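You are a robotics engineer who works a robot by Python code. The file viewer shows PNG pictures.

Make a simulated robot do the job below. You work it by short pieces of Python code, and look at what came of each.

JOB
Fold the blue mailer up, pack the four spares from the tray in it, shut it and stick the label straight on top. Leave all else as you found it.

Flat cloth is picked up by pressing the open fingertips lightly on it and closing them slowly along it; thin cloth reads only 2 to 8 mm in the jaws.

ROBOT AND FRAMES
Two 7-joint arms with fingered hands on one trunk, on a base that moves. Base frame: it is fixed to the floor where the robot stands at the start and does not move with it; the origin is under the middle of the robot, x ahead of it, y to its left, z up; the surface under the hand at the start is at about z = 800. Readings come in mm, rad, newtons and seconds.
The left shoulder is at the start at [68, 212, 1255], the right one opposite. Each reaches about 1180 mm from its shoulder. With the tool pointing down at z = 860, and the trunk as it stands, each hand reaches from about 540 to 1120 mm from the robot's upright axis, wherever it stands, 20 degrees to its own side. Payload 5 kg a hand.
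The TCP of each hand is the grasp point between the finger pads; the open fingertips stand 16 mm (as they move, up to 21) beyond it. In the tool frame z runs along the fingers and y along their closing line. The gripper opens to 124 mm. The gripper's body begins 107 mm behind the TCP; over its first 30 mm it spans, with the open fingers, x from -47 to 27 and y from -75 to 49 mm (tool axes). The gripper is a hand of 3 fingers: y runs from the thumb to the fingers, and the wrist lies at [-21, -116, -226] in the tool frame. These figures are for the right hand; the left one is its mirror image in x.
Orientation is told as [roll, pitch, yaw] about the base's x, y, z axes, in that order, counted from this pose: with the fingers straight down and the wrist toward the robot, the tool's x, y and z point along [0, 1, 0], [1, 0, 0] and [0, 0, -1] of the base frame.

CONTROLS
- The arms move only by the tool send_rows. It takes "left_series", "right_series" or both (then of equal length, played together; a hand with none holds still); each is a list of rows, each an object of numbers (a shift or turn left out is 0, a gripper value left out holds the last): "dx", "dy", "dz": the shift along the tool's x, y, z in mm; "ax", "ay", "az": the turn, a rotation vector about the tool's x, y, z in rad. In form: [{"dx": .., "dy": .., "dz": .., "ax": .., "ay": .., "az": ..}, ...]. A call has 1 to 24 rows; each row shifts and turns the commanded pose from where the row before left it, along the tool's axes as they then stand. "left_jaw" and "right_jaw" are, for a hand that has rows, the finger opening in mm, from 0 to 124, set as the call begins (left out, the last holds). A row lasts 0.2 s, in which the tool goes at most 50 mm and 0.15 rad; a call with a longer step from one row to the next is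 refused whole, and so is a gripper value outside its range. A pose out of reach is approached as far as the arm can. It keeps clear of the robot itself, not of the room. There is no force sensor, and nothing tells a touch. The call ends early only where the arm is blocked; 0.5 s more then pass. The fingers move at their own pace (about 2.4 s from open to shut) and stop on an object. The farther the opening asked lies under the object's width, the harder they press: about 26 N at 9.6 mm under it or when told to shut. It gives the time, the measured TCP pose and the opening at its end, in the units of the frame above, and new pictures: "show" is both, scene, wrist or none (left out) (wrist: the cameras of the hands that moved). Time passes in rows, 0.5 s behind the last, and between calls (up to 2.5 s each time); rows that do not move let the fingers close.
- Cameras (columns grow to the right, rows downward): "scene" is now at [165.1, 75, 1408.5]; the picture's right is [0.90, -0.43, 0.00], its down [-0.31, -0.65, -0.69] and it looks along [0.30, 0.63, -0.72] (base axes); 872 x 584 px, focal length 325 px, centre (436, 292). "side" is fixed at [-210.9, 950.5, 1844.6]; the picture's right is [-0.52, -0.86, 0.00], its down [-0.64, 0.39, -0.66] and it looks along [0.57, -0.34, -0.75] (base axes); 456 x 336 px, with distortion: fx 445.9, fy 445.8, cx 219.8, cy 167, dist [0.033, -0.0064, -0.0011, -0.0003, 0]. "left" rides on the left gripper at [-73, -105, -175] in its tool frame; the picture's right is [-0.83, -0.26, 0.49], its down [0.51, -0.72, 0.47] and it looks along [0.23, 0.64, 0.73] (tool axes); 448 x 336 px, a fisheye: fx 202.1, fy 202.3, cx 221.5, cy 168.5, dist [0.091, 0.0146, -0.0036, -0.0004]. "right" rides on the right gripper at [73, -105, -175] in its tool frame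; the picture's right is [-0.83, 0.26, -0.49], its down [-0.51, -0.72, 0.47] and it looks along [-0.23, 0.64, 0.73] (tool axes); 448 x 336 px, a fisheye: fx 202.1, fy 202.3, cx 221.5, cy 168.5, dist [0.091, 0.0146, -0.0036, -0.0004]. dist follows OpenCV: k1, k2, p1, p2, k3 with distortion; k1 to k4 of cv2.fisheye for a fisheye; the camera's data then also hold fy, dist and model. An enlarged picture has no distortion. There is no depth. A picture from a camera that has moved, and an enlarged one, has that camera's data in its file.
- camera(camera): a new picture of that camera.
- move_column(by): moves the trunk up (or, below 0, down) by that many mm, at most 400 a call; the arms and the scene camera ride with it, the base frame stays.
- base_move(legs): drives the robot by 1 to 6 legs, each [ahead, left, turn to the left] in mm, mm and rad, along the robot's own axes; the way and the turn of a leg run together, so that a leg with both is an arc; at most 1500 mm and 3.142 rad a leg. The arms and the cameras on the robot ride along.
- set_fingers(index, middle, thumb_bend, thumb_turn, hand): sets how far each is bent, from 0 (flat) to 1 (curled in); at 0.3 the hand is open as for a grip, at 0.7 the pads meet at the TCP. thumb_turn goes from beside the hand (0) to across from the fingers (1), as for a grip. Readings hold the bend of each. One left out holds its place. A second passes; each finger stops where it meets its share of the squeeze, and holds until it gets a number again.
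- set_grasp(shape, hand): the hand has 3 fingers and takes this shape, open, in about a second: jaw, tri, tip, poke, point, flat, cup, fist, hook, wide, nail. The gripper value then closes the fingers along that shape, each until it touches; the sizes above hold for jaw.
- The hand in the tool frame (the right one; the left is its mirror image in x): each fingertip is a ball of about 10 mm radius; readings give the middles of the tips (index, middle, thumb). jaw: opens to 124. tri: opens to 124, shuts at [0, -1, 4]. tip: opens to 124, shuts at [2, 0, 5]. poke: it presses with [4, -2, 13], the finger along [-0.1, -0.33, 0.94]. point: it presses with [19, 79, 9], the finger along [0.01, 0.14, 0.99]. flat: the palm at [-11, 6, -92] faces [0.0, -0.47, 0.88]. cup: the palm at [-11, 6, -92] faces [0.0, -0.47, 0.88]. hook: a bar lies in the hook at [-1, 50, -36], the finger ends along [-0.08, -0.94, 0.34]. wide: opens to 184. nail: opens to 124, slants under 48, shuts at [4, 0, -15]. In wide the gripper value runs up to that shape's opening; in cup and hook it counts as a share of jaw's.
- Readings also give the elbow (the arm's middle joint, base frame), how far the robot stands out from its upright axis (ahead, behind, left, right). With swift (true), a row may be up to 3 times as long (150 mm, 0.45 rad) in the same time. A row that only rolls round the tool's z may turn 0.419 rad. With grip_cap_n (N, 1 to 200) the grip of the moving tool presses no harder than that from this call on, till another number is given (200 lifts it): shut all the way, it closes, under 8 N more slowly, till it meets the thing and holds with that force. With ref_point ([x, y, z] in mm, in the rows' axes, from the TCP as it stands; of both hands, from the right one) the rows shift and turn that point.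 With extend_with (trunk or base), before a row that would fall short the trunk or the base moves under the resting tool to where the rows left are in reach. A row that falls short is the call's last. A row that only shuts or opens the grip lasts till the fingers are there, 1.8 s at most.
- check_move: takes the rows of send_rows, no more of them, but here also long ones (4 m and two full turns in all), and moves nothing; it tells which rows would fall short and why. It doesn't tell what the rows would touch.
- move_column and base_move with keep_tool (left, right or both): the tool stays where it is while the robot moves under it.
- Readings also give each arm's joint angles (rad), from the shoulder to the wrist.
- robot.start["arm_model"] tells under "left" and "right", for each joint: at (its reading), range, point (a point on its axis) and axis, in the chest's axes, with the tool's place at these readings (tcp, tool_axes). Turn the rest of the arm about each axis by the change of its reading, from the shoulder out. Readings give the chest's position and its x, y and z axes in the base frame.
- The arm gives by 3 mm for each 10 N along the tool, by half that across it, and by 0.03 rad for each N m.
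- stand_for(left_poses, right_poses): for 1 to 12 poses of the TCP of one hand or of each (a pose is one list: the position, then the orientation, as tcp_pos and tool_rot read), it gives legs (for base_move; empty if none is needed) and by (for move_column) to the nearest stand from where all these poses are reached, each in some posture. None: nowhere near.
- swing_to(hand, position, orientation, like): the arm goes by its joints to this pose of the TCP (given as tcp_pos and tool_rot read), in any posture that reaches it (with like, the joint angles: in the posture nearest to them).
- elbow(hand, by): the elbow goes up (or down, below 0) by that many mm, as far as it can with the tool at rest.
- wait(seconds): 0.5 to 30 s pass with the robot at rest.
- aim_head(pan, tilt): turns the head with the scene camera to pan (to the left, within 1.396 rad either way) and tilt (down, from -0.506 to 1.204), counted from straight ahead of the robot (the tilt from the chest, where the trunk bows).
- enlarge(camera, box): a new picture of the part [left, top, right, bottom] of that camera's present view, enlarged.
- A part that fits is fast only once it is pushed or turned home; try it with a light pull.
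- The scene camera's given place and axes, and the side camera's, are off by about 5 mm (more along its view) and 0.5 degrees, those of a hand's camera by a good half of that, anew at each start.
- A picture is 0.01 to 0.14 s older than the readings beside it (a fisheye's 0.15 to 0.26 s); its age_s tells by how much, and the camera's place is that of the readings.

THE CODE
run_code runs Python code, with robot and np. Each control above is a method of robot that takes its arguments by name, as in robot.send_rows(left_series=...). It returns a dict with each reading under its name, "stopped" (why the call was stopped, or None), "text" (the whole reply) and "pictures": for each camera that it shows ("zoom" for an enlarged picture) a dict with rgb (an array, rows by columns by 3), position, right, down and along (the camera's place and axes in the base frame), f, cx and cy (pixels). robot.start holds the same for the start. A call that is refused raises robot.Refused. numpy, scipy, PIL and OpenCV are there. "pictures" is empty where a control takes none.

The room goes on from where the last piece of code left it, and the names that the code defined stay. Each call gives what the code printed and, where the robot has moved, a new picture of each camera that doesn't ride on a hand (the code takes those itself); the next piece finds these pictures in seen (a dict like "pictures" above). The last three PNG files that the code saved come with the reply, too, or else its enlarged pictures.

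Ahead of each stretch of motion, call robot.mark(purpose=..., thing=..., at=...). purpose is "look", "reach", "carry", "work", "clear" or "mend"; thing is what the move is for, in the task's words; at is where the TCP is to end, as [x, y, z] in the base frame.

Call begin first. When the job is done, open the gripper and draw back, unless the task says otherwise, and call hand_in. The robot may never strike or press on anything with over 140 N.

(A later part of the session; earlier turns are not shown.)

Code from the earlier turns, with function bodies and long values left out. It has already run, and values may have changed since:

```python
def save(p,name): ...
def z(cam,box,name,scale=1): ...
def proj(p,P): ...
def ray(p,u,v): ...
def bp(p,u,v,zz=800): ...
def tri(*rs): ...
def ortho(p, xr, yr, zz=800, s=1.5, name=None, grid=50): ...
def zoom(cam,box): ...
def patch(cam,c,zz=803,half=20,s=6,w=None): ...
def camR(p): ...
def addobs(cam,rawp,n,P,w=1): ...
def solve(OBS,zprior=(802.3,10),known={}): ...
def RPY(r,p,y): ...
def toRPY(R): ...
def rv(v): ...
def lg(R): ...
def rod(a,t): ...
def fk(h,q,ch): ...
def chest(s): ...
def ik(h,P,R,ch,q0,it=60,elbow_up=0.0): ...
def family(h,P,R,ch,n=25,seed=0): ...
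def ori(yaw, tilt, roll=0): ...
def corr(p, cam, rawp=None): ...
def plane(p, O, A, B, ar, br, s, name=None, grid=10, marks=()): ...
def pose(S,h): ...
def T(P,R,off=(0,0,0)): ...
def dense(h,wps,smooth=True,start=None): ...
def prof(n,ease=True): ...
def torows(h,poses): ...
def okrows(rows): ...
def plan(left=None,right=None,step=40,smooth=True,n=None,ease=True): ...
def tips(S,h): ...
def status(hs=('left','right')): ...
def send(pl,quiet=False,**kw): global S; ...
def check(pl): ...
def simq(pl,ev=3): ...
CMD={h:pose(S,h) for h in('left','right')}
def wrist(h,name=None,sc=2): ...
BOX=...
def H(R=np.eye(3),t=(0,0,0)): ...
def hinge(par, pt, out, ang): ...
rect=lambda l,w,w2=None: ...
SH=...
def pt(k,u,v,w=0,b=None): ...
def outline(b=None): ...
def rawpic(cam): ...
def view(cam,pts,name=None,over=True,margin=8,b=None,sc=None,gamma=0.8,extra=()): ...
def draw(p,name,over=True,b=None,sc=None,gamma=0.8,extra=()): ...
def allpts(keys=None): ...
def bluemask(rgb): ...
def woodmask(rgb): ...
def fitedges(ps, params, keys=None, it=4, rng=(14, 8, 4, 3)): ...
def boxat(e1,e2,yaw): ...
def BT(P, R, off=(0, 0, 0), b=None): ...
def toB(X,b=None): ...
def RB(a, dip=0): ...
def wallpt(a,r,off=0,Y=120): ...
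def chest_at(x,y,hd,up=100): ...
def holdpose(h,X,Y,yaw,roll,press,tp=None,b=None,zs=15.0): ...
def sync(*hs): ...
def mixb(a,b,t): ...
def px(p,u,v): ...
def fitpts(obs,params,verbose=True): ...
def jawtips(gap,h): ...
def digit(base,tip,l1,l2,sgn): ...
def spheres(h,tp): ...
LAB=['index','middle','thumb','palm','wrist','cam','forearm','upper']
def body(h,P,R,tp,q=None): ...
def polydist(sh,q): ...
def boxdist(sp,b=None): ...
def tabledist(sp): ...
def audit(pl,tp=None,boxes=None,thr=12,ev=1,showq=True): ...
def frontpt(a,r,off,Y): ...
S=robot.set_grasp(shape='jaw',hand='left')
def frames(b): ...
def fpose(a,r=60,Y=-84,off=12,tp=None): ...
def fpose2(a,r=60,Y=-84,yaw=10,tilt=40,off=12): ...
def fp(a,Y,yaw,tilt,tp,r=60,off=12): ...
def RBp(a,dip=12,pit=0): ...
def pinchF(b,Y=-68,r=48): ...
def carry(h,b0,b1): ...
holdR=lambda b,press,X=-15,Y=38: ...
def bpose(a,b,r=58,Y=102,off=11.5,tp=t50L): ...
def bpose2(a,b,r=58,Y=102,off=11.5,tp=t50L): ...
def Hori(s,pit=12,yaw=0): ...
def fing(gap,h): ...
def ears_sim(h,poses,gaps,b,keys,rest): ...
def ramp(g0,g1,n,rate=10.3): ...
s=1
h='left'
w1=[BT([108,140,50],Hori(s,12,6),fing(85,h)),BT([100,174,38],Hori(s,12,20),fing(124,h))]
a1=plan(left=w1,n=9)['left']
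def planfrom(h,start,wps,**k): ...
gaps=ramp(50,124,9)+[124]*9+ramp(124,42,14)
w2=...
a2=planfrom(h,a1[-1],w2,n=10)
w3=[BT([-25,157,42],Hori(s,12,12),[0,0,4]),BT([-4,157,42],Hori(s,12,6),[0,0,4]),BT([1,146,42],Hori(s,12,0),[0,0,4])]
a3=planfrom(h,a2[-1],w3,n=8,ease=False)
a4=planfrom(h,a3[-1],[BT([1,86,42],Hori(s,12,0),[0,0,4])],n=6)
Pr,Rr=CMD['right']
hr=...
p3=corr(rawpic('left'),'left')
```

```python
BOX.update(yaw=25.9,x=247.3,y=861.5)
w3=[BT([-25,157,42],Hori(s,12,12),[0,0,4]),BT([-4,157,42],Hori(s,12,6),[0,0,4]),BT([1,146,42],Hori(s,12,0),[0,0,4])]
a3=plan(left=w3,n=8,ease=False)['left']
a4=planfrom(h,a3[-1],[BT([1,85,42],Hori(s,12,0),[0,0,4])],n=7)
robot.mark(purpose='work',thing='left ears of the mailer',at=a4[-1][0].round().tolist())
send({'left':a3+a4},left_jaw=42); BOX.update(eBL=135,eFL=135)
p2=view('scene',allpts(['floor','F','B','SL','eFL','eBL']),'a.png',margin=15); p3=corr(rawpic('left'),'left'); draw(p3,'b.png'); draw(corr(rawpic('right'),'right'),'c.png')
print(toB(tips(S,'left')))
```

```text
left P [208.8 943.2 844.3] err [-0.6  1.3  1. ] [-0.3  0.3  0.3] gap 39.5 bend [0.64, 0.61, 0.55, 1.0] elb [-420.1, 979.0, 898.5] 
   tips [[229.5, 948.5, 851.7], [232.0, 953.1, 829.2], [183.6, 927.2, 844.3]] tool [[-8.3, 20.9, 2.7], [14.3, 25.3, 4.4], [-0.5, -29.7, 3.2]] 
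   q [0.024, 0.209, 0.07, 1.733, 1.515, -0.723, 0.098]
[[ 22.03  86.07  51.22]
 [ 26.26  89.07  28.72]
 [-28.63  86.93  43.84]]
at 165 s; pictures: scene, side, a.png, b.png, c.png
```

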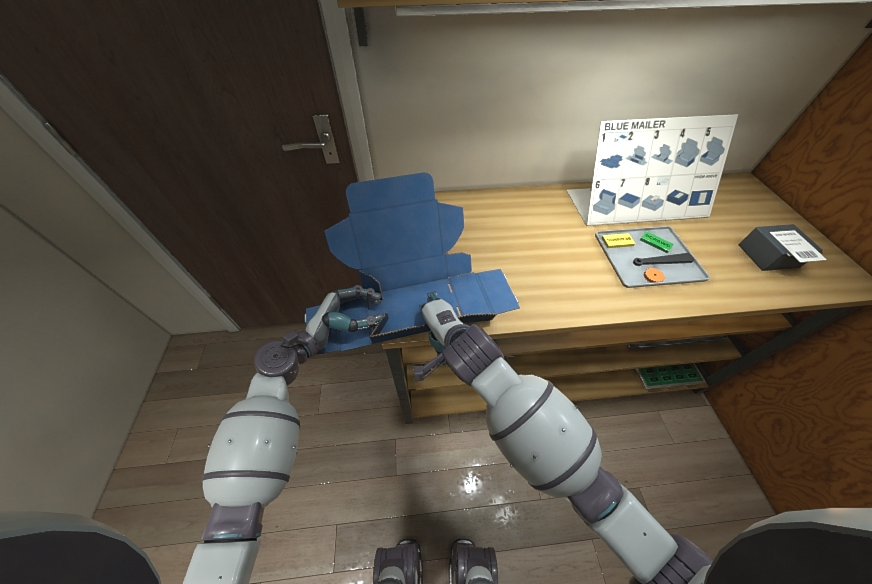

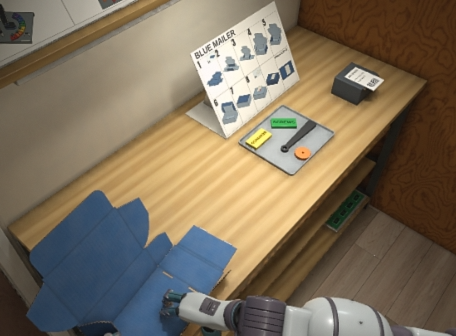

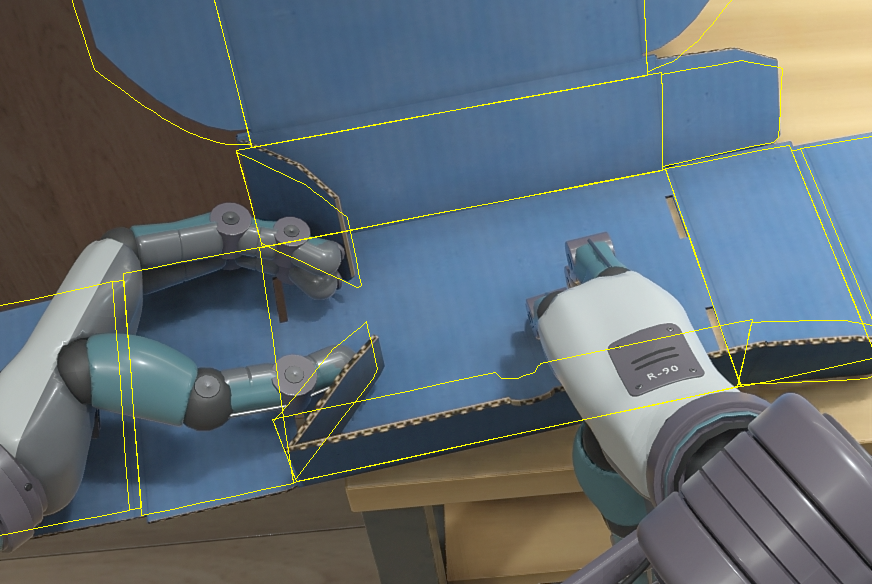

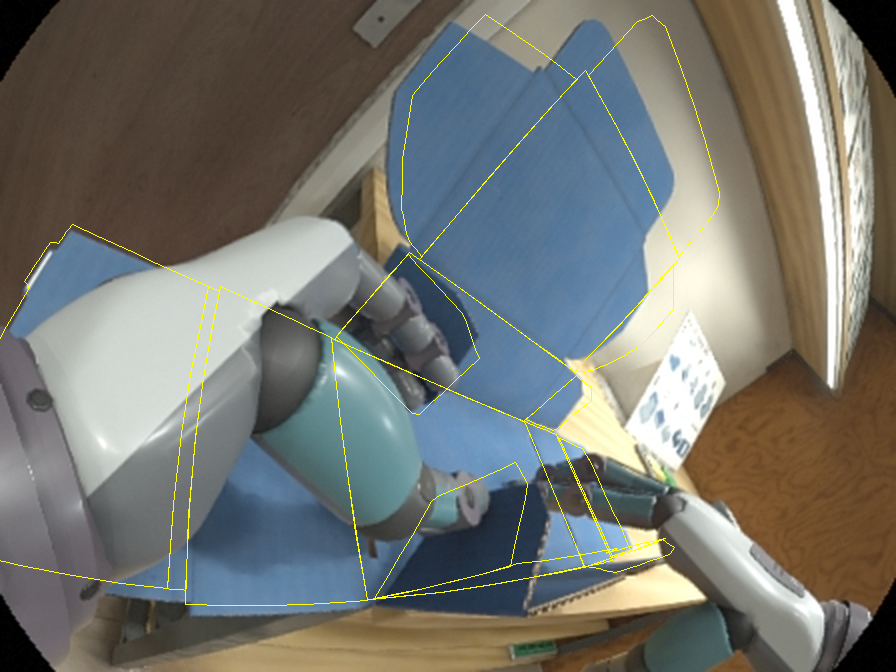

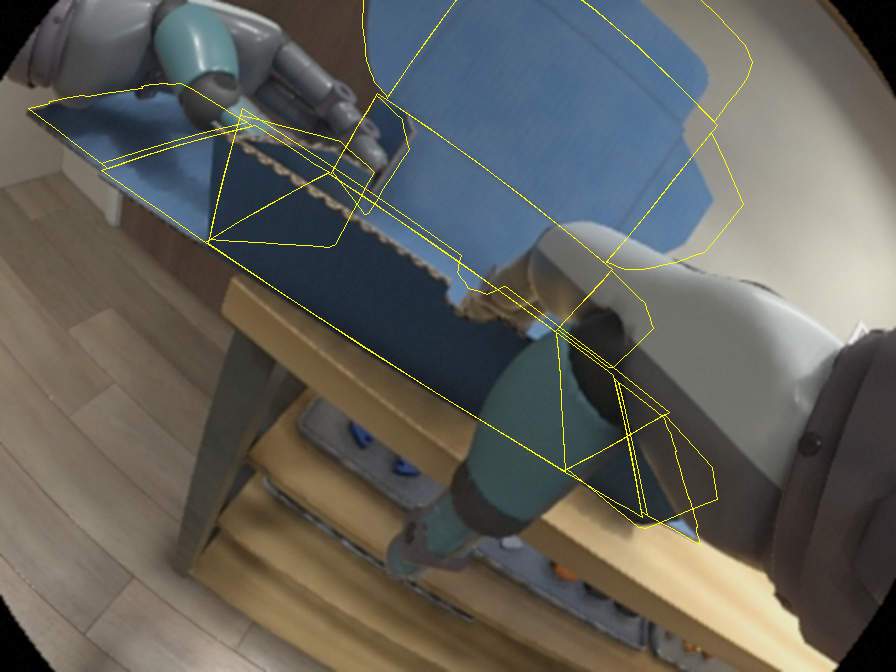

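```python
obs=[(p2,(376,337),'eFL',(72.3,59)),(p2,(290,449),'F',(76,-118.3)),(p2,(504,400),'F',(76,-11)),(p2,(340,198),'eBL',(72.3,-59)),(p2,(351,279),'eBL',(72.3,-6)),(p2,(777,58),'eBR',(72.3,59)),(p2,(284,321),'floor',(26,114.7)),(p2,(278,279),'floor',(57,114.7)),(p2,(682,238),'floor',(26,-114.7)),(p2,(671,197),'floor',(57,-114.7)),
(p3,(527,611),'F',(76,-118.3)),(p3,(479,334),'eBL',(72.3,-59)),(p3,(403,246),'B',(74.5,118)),(p3,(451,21),'dL',(66,-120))]
fitpts(obs,['x','y','yaw','F','B','lid','eFL','eBL'])
draw(p2,'a.png'); draw(p3,'b.png')
```

```text
{'x': 246.92, 'y': 859.14, 'yaw': 26.43, 'F': 74.37, 'B': 69.63, 'lid': -3.37, 'eFL': 135.89, 'eBL': 129.31} res [0.  2.8 1.9 2.5 1.2 0.6 0.4 1.5 0.8 1.4 1.4 2.8 0.2 0.7]
at 165 s; pictures: a.png, b.png
```

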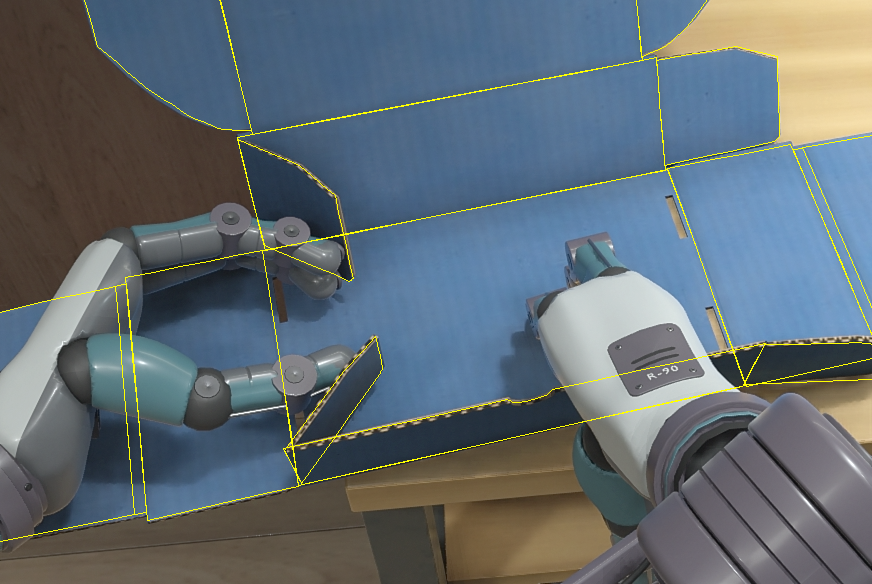

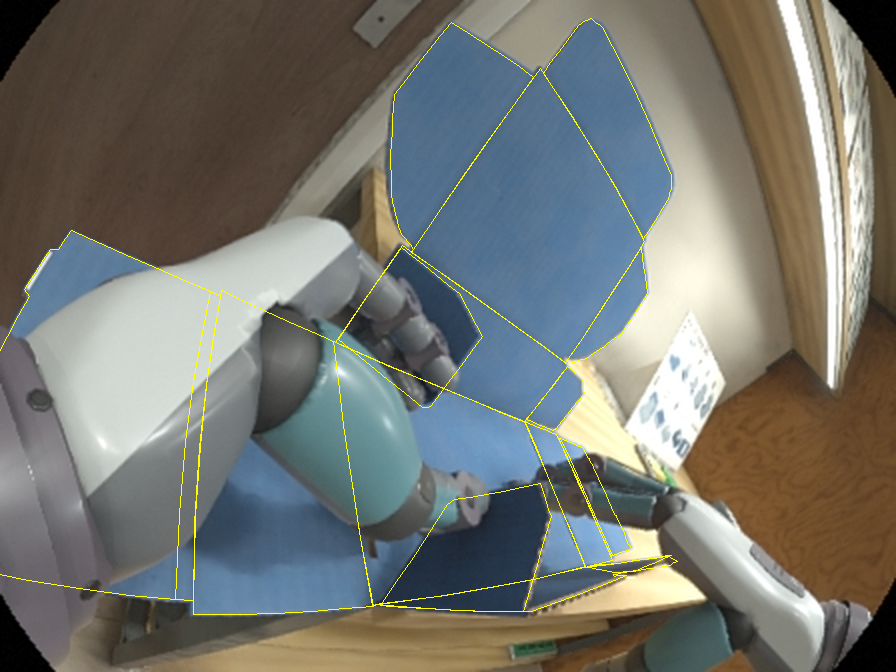

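```python
lw=[BT([1,170,44],Hori(1,11,0),[0,0,4]),BT([0,285,38],Hori(1,5,0),[0,0,4]),BT([0,302,0],Hori(1,2,0),[0,0,4]),BT([0,298,-30],Hori(1,0,0),[0,0,4])]
pl=plan(left=lw,step=28); BOX.update(eBL=78,eFL=80,F=83,B=80)
audit(pl,thr=8,ev=1); check(pl)
robot.mark(purpose='reach',thing='left side wall of the mailer',at=lw[-1][0].round().tolist())
send(pl)
p2=view('scene',allpts(['floor','F','B','SL','eFL','eBL','eBR','eFR']),'a.png',margin=15); p3=view('left',allpts(['floor','F','B','SL','eFL','eBL']),'b.png',margin=15); draw(corr(rawpic('right'),'right'),'c.png')
```

```text
0 l eFL -8 thumb; l eBL -12 index
1 l eFL -12 thumb; l eBL -10 middle
left q end [ 0.06  0.27  0.37  1.29  2.02 -1.13 -0.32] min margin 0.62 j 2 elb [-415. 1022.  908.]
10 rows: every row is in reach
left fingertips at the last pose, as now bent (base frame): [[134.0, 1136.0, 778.0], [137.0, 1137.0, 755.0], [82.0, 1111.0, 771.0]]
left P [ 111.1 1130.8  771.4] err [-1.4  1.2  0.9] [-0.3  0.2  0.3] gap 41.5 bend [0.56, 0.57, 0.56, 1.0] elb [-416.2, 1020.2, 909.0] 
   tips [[140.5, 1139.7, 780.7], [139.7, 1138.9, 756.8], [84.1, 1113.9, 771.7]] tool [[-9.4, 30.2, 5.3], [14.5, 29.3, 5.6], [-0.1, -31.7, 3.0]] 
   q [0.056, 0.267, 0.379, 1.292, 2.016, -1.134, -0.312]
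at 175 s; pictures: scene, side, a.png, b.png, c.png
```

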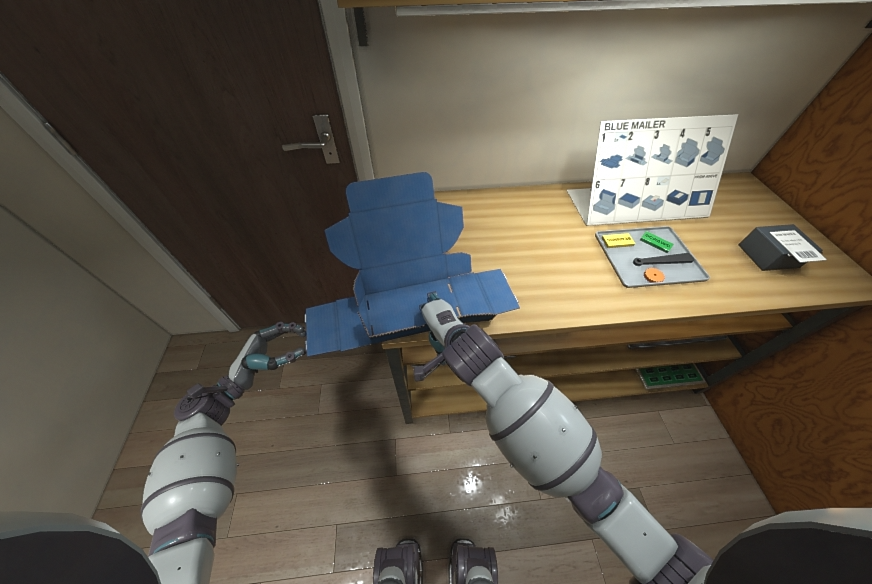

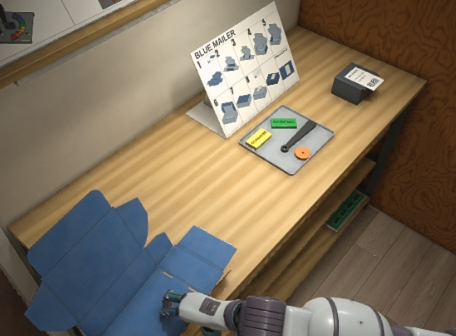

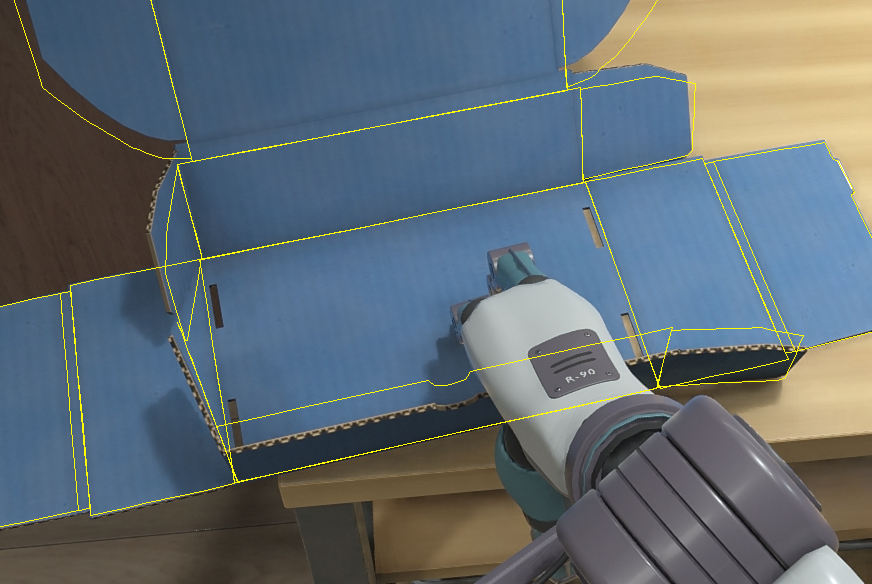

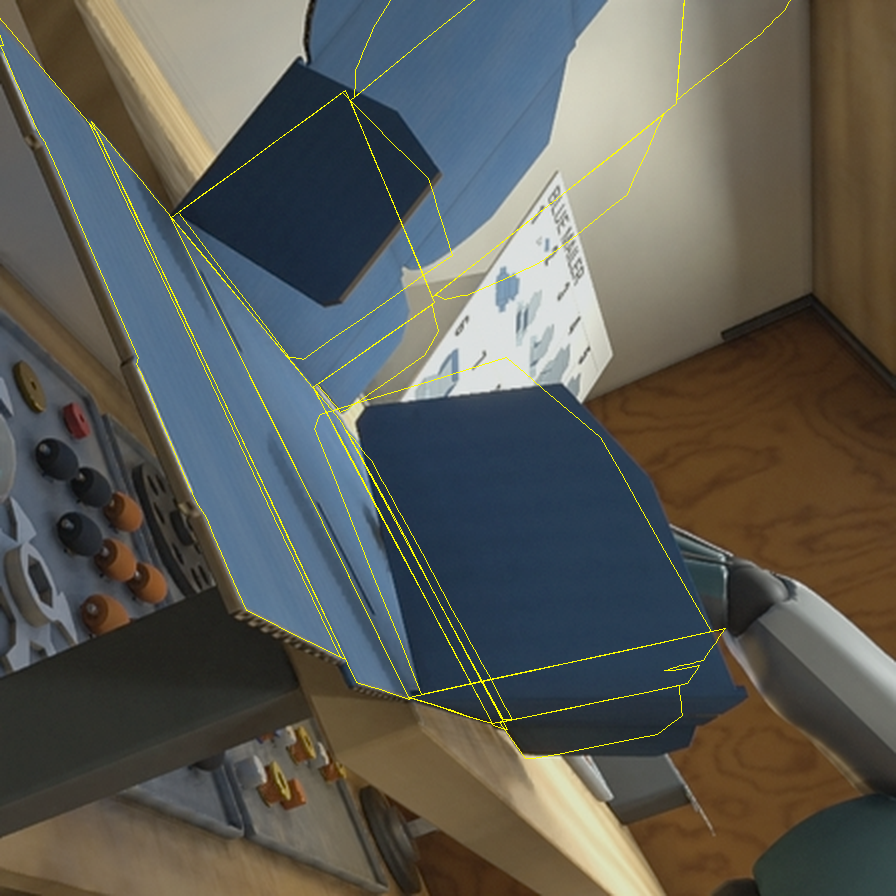

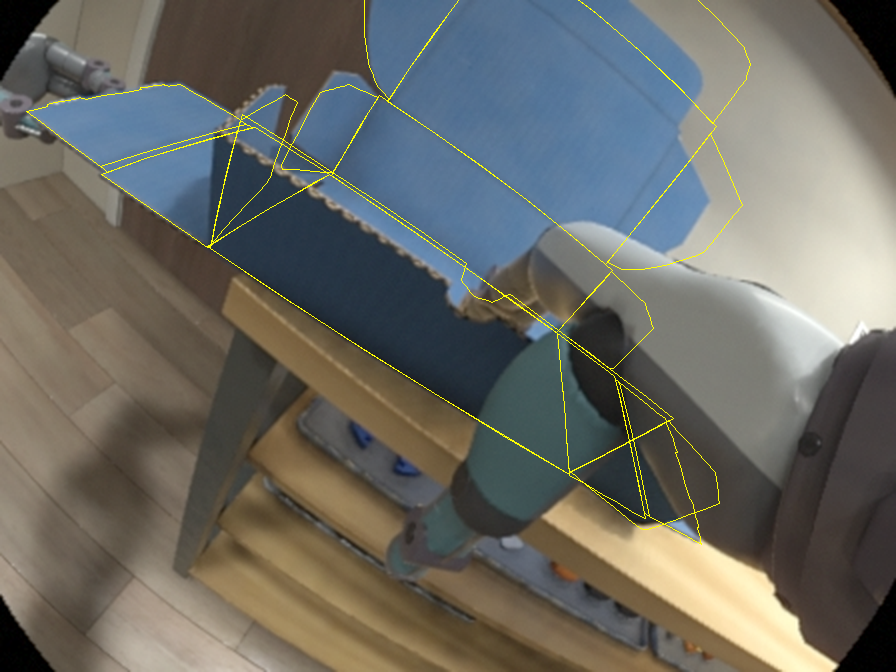

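```python
obs=[(p2,(171,338),'eFL',(72.3,59)),(p2,(227,453),'F',(76,-118.3)),(p2,(433,407),'F',(76,-11)),(p2,(148,233),'eBL',(72.3,-59)),(p2,(170,313),'eBL',(72.3,-6)),(p2,(687,74),'eBR',(72.3,59)),(p2,(220,327),'floor',(26,114.7)),(p2,(213,285),'floor',(57,114.7)),(p2,(599,247),'floor',(26,-114.7)),(p2,(587,208),'floor',(57,-114.7)),(p2,(824,141),'iR',(73.5,71)),
(p3,(302,58),'B',(74.5,118)),(p3,(439,175),'eBL',(72.3,-59)),(p3,(400,110),'eBL',(47,-71)),(p3,(562,384),'eFL',(72.3,59)),(p3,(744,688),'F',(76,-118.3)),(p3,(243,610),'iL',(73.5,71))]
fitpts(obs,['x','y','yaw','F','B','eFL','eBL','SL'])
draw(p2,'a.png'); draw(p3,'b.png')
for k,q in(('eBL',(47,-71)),('eBL',(72,-59)),('eBL',(72,-6)),('eFL',(47,71)),('eFL',(72,59)),('eFL',(72,6))): print(k,q,toB(pt(k,*q)))
```

```text
{'x': 247.26, 'y': 858.99, 'yaw': 26.49, 'F': 72.9, 'B': 65.14, 'eFL': 76.64, 'eBL': 73.69, 'SL': -0.18} res [1.8 2.6 1.6 1.1 0.9 1.2 0.4 0.6 0.8 0.4 0.4 1.1 2.8 1.5 2.2 1.7 0.3]
eBL (47, -71) [ 65.92 131.5   84.88]
eBL (72, -59) [ 39.1  138.52  84.08]
eBL (72, -6) [ 16.82 138.52  35.99]
eFL (47, 71) [-54.17 129.16  82.81]
eFL (72, 59) [-27.39 134.94  78.49]
eFL (72, 6) [-11.81 134.94  27.83]
at 175 s; pictures: a.png, b.png
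```

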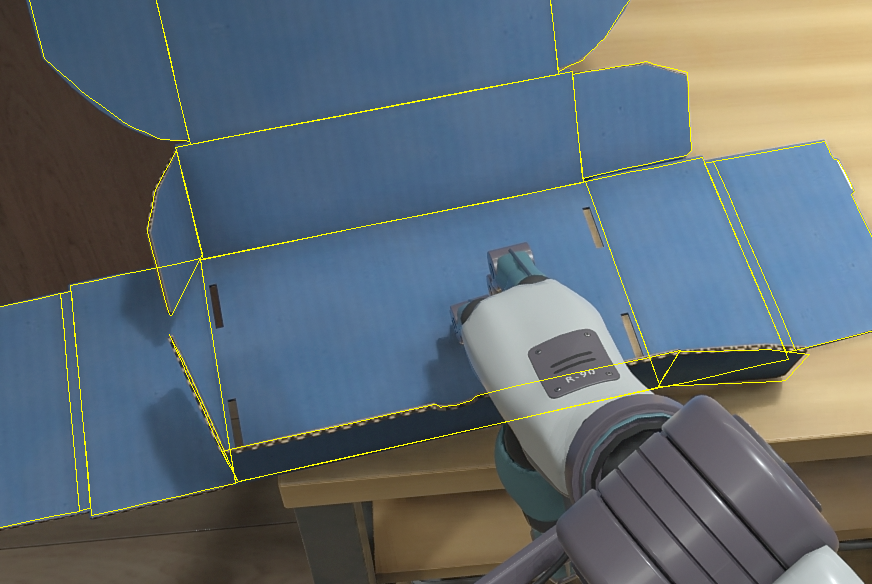

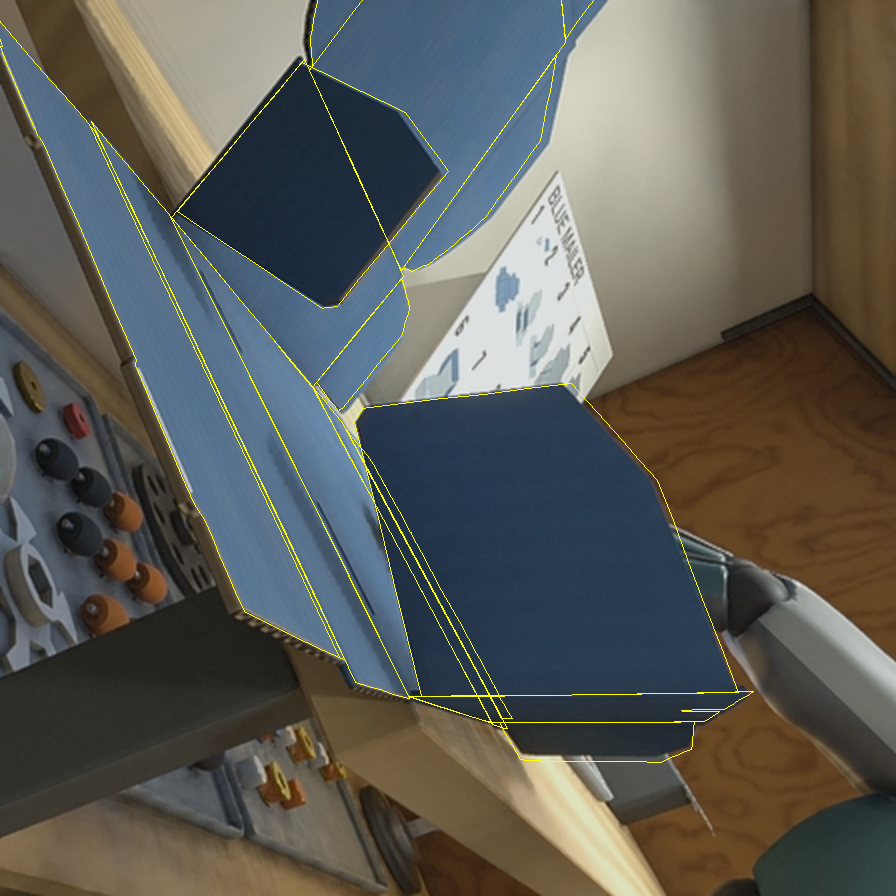

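```python
robot.mark(purpose='reach',thing='front and back walls of the mailer',at=BT([8,135,40],Hori(1,12,10))[0].round().tolist())
S=robot.set_grasp(shape='wide',hand='left'); status(('left',))
tW=np.array(S['left_fingertips'])
def digit(base,tip,l1,l2,sgn):
    d=tip-base; L=np.linalg.norm(d); u=d/L; L2=min(L,l1+l2-0.01); a=(l1*l1-l2*l2+L2*L2)/(2*L2); hh=np.sqrt(max(l1*l1-a*a,0))
    n=np.array([0,u[2],-u[1]])*sgn; n/=np.linalg.norm(n); return base+u*a+n*hh
lw=[BT([2,292,20],Hori(1,6,3)),BT([6,255,40],Hori(1,12,8)),BT([118,135,34],Hori(1,12,10),(tW[0]+tW[1])/2)]
pl=plan(left=lw,step=30); audit(pl,thr=8)
```

```text
left P [ 111.2 1130.9  771.5] err [-1.3  1.3  1. ] [-0.3  0.2  0.3] gap 176.5 bend [0.15, 0.18, 0.0, 1.0] elb [-416.2, 1020.2, 909.0] 
   tips [[192.0, 1192.7, 778.7], [192.2, 1188.2, 754.3], [12.1, 1101.0, 770.6]] tool [[-7.8, 99.9, -18.8], [16.7, 98.2, -14.8], [1.4, -102.0, -17.9]] 
   q [0.056, 0.267, 0.38, 1.292, 2.016, -1.134, -0.312]
left q end [ 0.11  0.3   0.1   1.58  1.69 -0.93 -0.04] min margin 0.69 j 2 elb [-390. 1031.  909.]
at 177 s; pictures: scene, side
```

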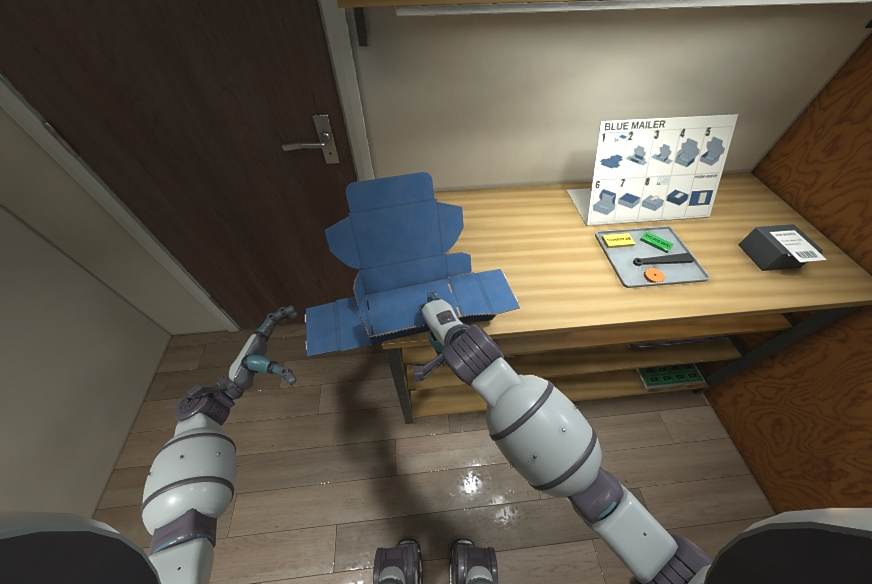

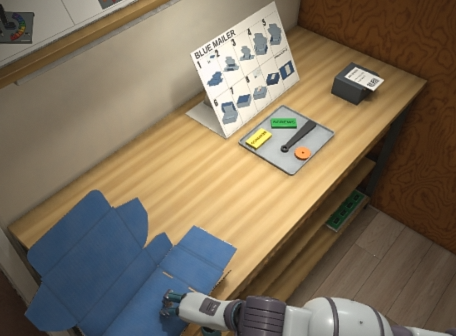

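```python
p2=view('scene',allpts(['floor','F','B','SL','eFL','eBL','eBR','eFR']),'a.png',margin=15)
def walls_sim(h,poses,tpf,b,keys=('B','F')):
    b=dict(b); grp={'B':['B','eBL','eBR','lid','dL','dR'],'F':['F','eFL','eFR']}
    for i,(P,R) in enumerate(poses):
        sp=body(h,P,R,tpf(i)); log=[]
        for k in keys:
            def pen(a):
                D=boxdist(sp,dict(b,**{k:a})); j=min(grp[k],key=lambda j:D[j][0]); return D[j][0],j,D[j][1]
            a=b[k]
            while pen(a)[0]<=0 and a<120: a+=1
            b[k]=a; log.append('%s %.0f (d%.0f %s %s)'%(k,a,*pen(a)))
        o=['%s %.0f %s'%(k,d,l) for k,(d,l) in boxdist(sp,b).items() if d<7 and k not in grp['B']+grp['F']]
        print(i,'; '.join(log),o,'table %.0f'%tabledist(sp)[0])
fW=(tW[0]+tW[1])/2
lw=[BT([2,292,20],Hori(1,6,3)),BT([8,240,38],Hori(1,12,8)),BT([120,135,34],Hori(1,12,10),fW),BT([118,108,34],Hori(1,12,10),fW)]
b1=plan(left=lw,step=30)['left']
b2=planfrom('left',b1[-1],[BT([96,108,34],Hori(1,12,10),fW),BT([93,107,34],Hori(1,12,0),fW)],n=7)
walls_sim('left',b1[-3:]+b2,lambda i:tW,BOX)
```

```text
0 B 65 (d23 eBL index); F 73 (d47 eFL thumb) [] table 72
1 B 65 (d9 eBL index); F 73 (d21 eFL thumb) [] table 47
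2 B 65 (d5 B index); F 73 (d10 eFL thumb) [] table 36
3 B 69 (d1 eBL index); F 73 (d13 eFL thumb) [] table 36
4 B 82 (d1 B index); F 73 (d16 eFL thumb) [] table 34
5 B 85 (d0 B index); F 73 (d12 eFL thumb) [] table 33
6 B 89 (d0 eBL middle); F 73 (d9 eFL thumb) [] table 33
7 B 92 (d0 B middle); F 73 (d6 eFL thumb) [] table 32
8 B 92 (d0 B middle); F 73 (d3 F thumb) [] table 32
9 B 92 (d1 B middle); F 74 (d0 eFL thumb) [] table 32
at 180 s; pictures: a.png
```

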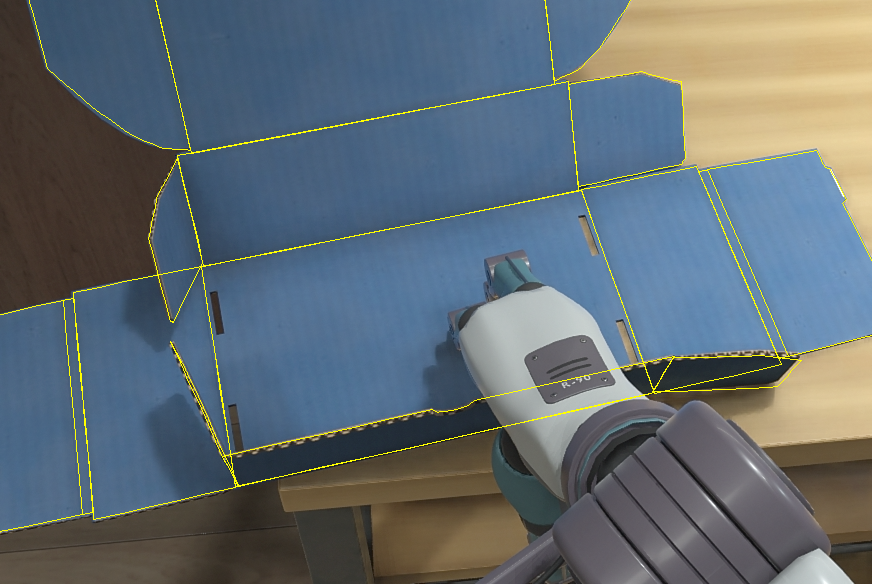

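```python
b2=planfrom('left',b1[-1],[BT([97,107,34],Hori(1,12,10),fW),BT([95,106,34],Hori(1,12,0),fW)],n=7)
robot.mark(purpose='reach',thing='front and back walls of the mailer',at=b2[-1][0].round().tolist())
send({'left':b1+b2},left_jaw=184); BOX.update(B=88,F=76)
p2=view('scene',allpts(['floor','F','B','SL','eFL','eBL','eBR','eFR']),'a.png',margin=15); p3=corr(rawpic('left'),'left'); draw(p3,'b.png'); draw(corr(rawpic('right'),'right'),'c.png')
print(toB(tips(S,'left')))
```

```text
left P [202.4 939.  835.7] err [-1.7  2.5  0.3] [-0.2  0.  -0.7] gap 183.6 bend [0.14, 0.16, 0.0, 1.0] elb [-429.5, 988.0, 902.5] 
   tips [[287.7, 998.5, 848.5], [285.6, 1002.6, 823.7], [100.5, 911.9, 840.3]] tool [[-9.3, 102.7, -18.8], [15.9, 102.6, -18.2], [-0.2, -103.5, -20.4]] 
   q [0.01, 0.234, 0.045, 1.726, 1.562, -0.695, 0.061]
[[  98.46  106.84   47.96]
 [  98.37  111.43   23.17]
 [-107.7   112.82   39.79]]
at 187 s; pictures: scene, side, a.png, b.png, c.png
```

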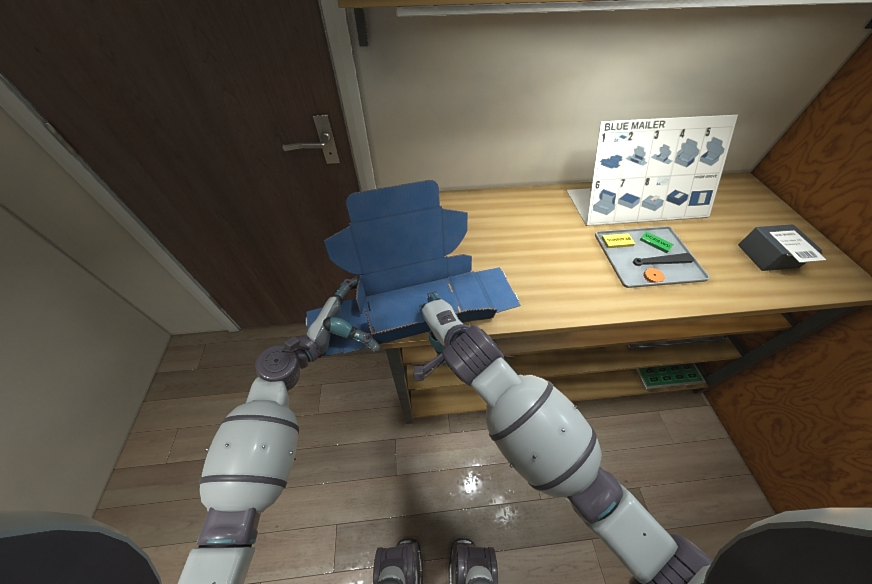

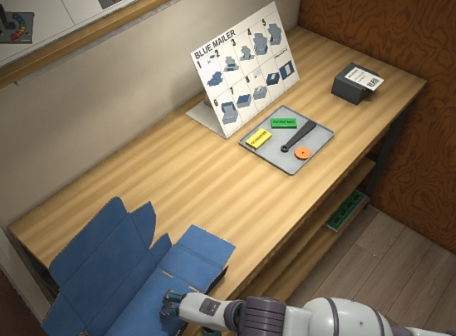

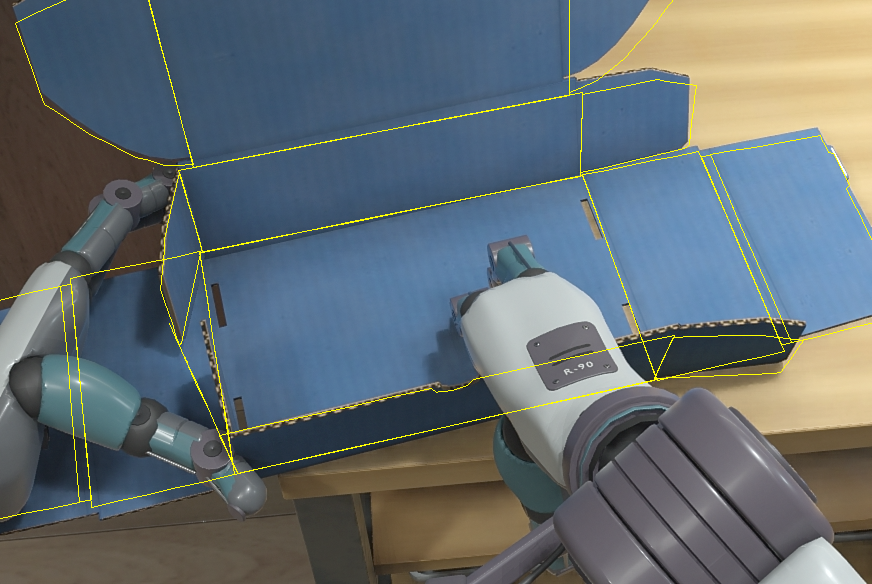

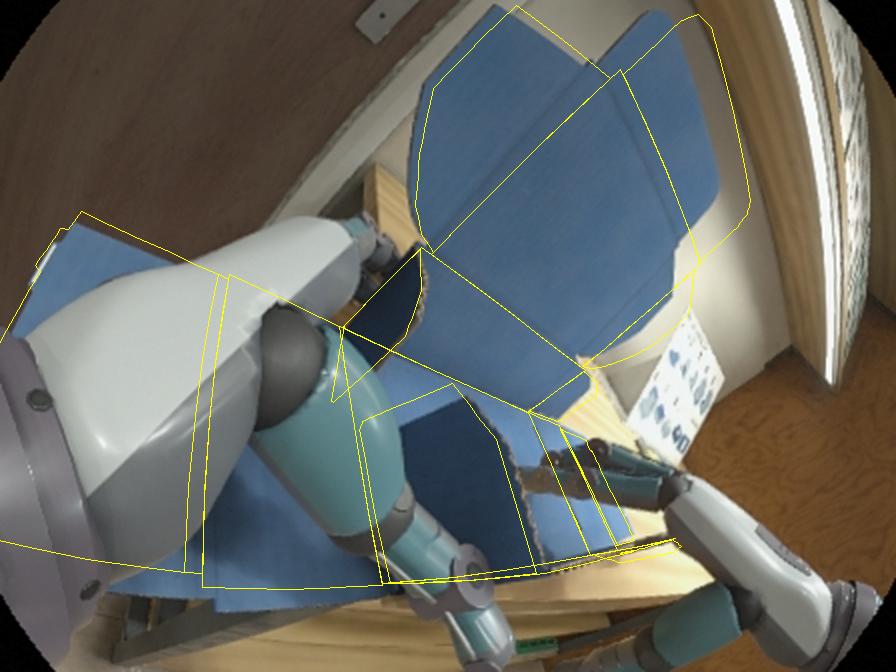

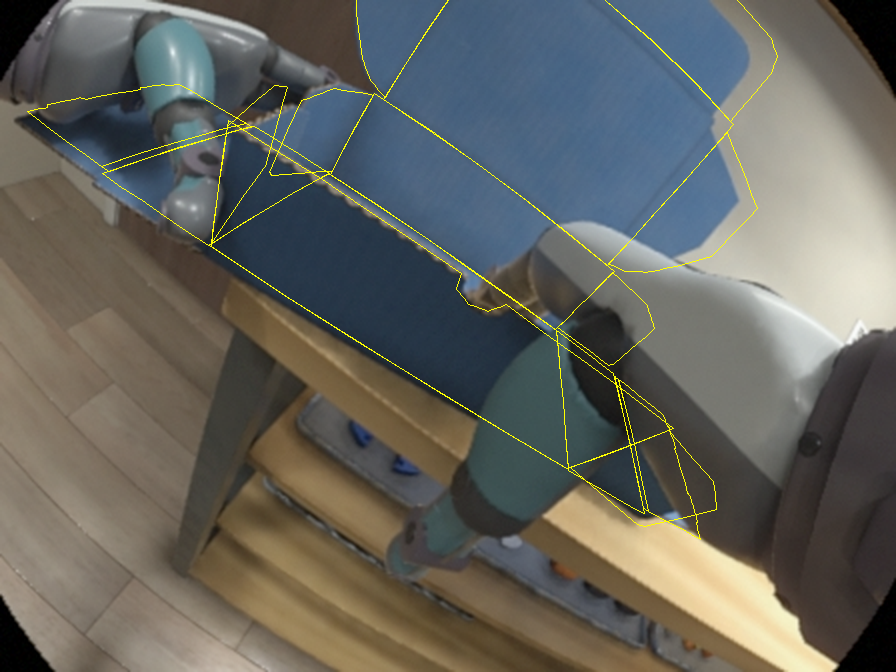

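```python
obs=[(p2,(204,321),'eFL',(72.3,59)),(p2,(230,434),'F',(76,-118.3)),(p2,(438,386),'F',(76,-11)),(p2,(162,284),'eBL',(72.3,-59)),(p2,(689,77),'eBR',(72.3,59)),(p2,(222,326),'floor',(26,114.7)),(p2,(215,284),'floor',(57,114.7)),(p2,(598,238),'floor',(26,-114.7)),(p2,(585,199),'floor',(57,-114.7)),(p2,(818,128),'iR',(73.5,71)),(p2,(804,323),'eFR',(72.3,-59)),(p2,(100,519),'SL',(76.7,77.5)),(p3,(497,6),'dL',(66,-120)),(p3,(421,245),'B',(74.5,118))]
fitpts(obs,['x','y','yaw','F','B','eFL','eBL','eFR','lid'])
print(toB(tips(S,'left')))
pl=plan(left=[BT([1,95,35],Hori(1,12,0))],n=4)
print(toB(CMD['left'][0]),toB(pl['left'][-1][0]))
robot.mark(purpose='work',thing='front and back walls of the mailer',at=pl['left'][-1][0].round().tolist())
send(pl,left_jaw=166); BOX.update(B=88,F=88)
p2=view('scene',allpts(['floor','F','B','SL','eFL','eBL','eBR','eFR']),'a.png',margin=15); p3=corr(rawpic('left'),'left'); draw(p3,'b.png'); draw(corr(rawpic('right'),'right'),'c.png')
print(toB(tips(S,'left')))
```

```text
{'x': 246.13, 'y': 856.56, 'yaw': 28.08, 'F': 78.62, 'B': 82.98, 'eFL': 88.7, 'eBL': 73.97, 'eFR': -7.45, 'lid': -6.28} res [0.9 1.1 0.9 0.3 1.  0.4 0.4 0.4 1.3 1.1 1.2 0.6 0.8 1. ]
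[[ 103.53  105.68   47.96]
 [ 103.56  110.27   23.17]
 [-102.39  117.38   39.79]]
[ 0.55 90.33 34.86] [ 1. 95. 35.]
left P [201.1 943.3 836.8] err [-1.2  2.5  1.3] [-0.4  0.1 -0.3] gap 172.0 bend [0.18, 0.21, 0.0, 1.0] elb [-432.5, 982.8, 900.3] 
   tips [[279.7, 1000.2, 848.5], [277.2, 997.2, 822.4], [108.5, 910.5, 840.0]] tool [[-9.2, 96.0, -15.9], [16.1, 92.5, -9.1], [0.2, -97.2, -14.4]] 
   q [-0.003, 0.225, 0.052, 1.738, 1.548, -0.67, 0.073]
[[ 97.23 110.95  48.05]
 [ 93.59 109.43  21.91]
 [-96.01 112.36  39.5 ]]
at 192 s; pictures: scene, side, a.png, b.png, c.png
```

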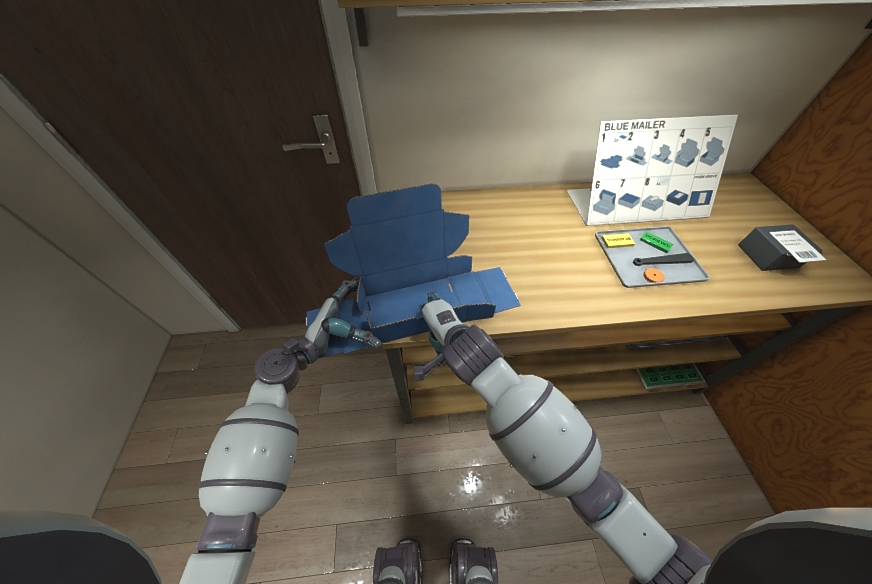

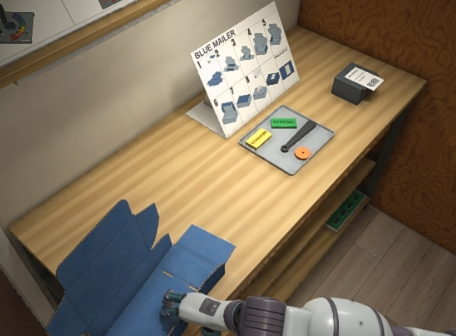

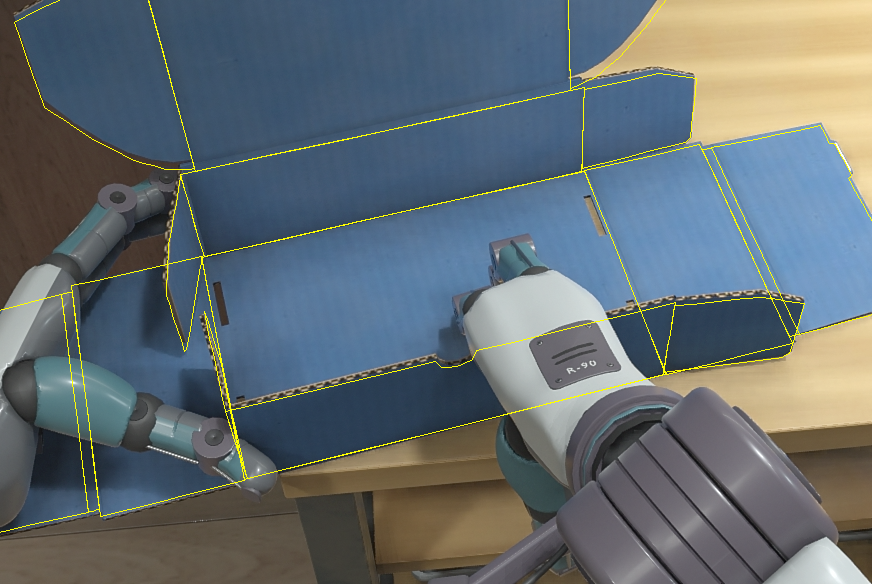

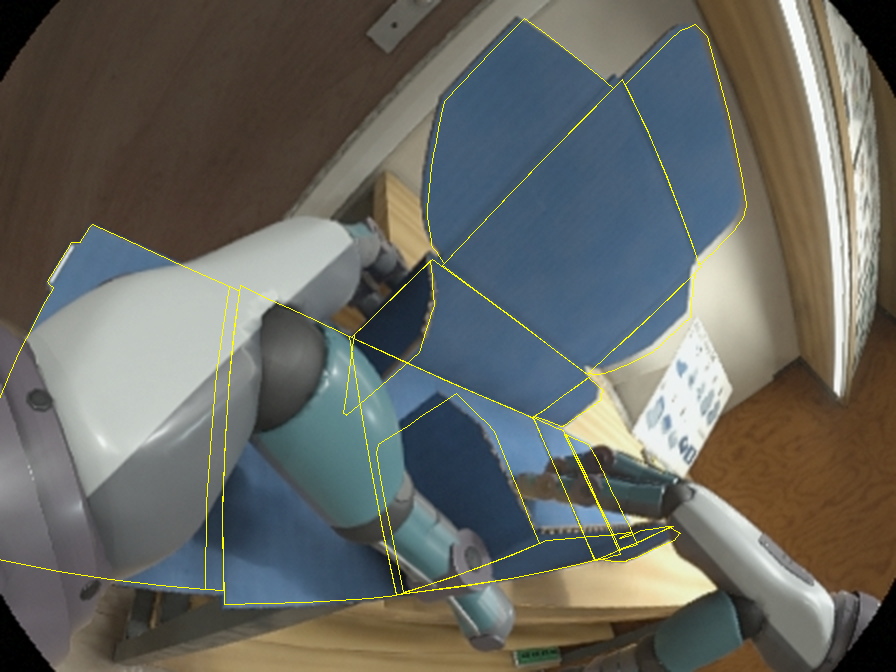

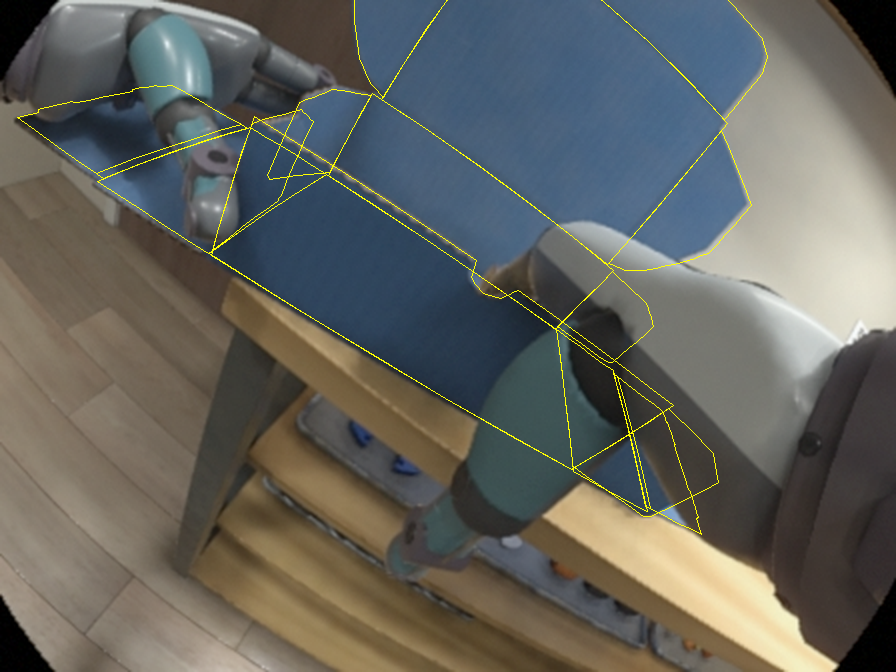

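```python
Pr,Rr=CMD['right']
rw=[(Pr+[0,0,40],Rr),BT([-35,-60,110],ori(10,15),[-3.4,71.5,4.4]),BT([-40,-170,135],rv([np.radians(35),0,0])@ori(15,15),[-3.4,71.5,4.4])]
pl=plan(right=rw,step=35); audit(pl,thr=8)
robot.mark(purpose='reach',thing='right ears of the mailer',at=rw[-1][0].round().tolist())
send(pl); status(('left',))
p2=view('scene',allpts(['floor','F','B','SL','eFL','eBL','eBR','eFR']),'a.png',margin=15); p3=corr(rawpic('left'),'left'); draw(p3,'b.png'); draw(corr(rawpic('right'),'right'),'c.png')
```

```text
right q end [ 0.24  0.89 -0.45  2.01  1.37 -0.48  0.04] min margin 0.27 j 4 elb [-151.  129. 1056.]
right P [229.4 651.2 915.7] err [-2.7 -0.7  0.4] [-0.1 -0.1 -0.4] gap 115.3 bend [0.31, 0.3, 0.34, 0.97] elb [-150.9, 125.5, 1062.7] 
   tips [[280.2, 693.8, 942.8], [294.2, 680.2, 928.8], [172.3, 618.0, 888.4]] tool [[9.3, 70.9, 4.4], [-14.7, 70.5, 5.2], [-0.2, -71.4, 2.3]] 
   q [0.237, 0.911, -0.469, 2.018, 1.351, -0.45, 0.058]
left P [202.5 940.7 835. ] err [ 0.2 -0.1 -0.5] [-0.3  0.   0.1] gap 161.8 bend [0.2, 0.23, 0.0, 1.0] elb [-434.4, 983.4, 902.7] 
   tips [[280.1, 993.2, 846.0], [275.9, 990.2, 820.6], [116.2, 904.6, 836.9]] tool [[-9.1, 93.2, -11.7], [15.7, 88.1, -5.9], [0.2, -93.1, -9.1]] 
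   q [-0.005, 0.218, 0.051, 1.738, 1.539, -0.66, 0.075]
at 198 s; pictures: scene, side, a.png, b.png, c.png
```

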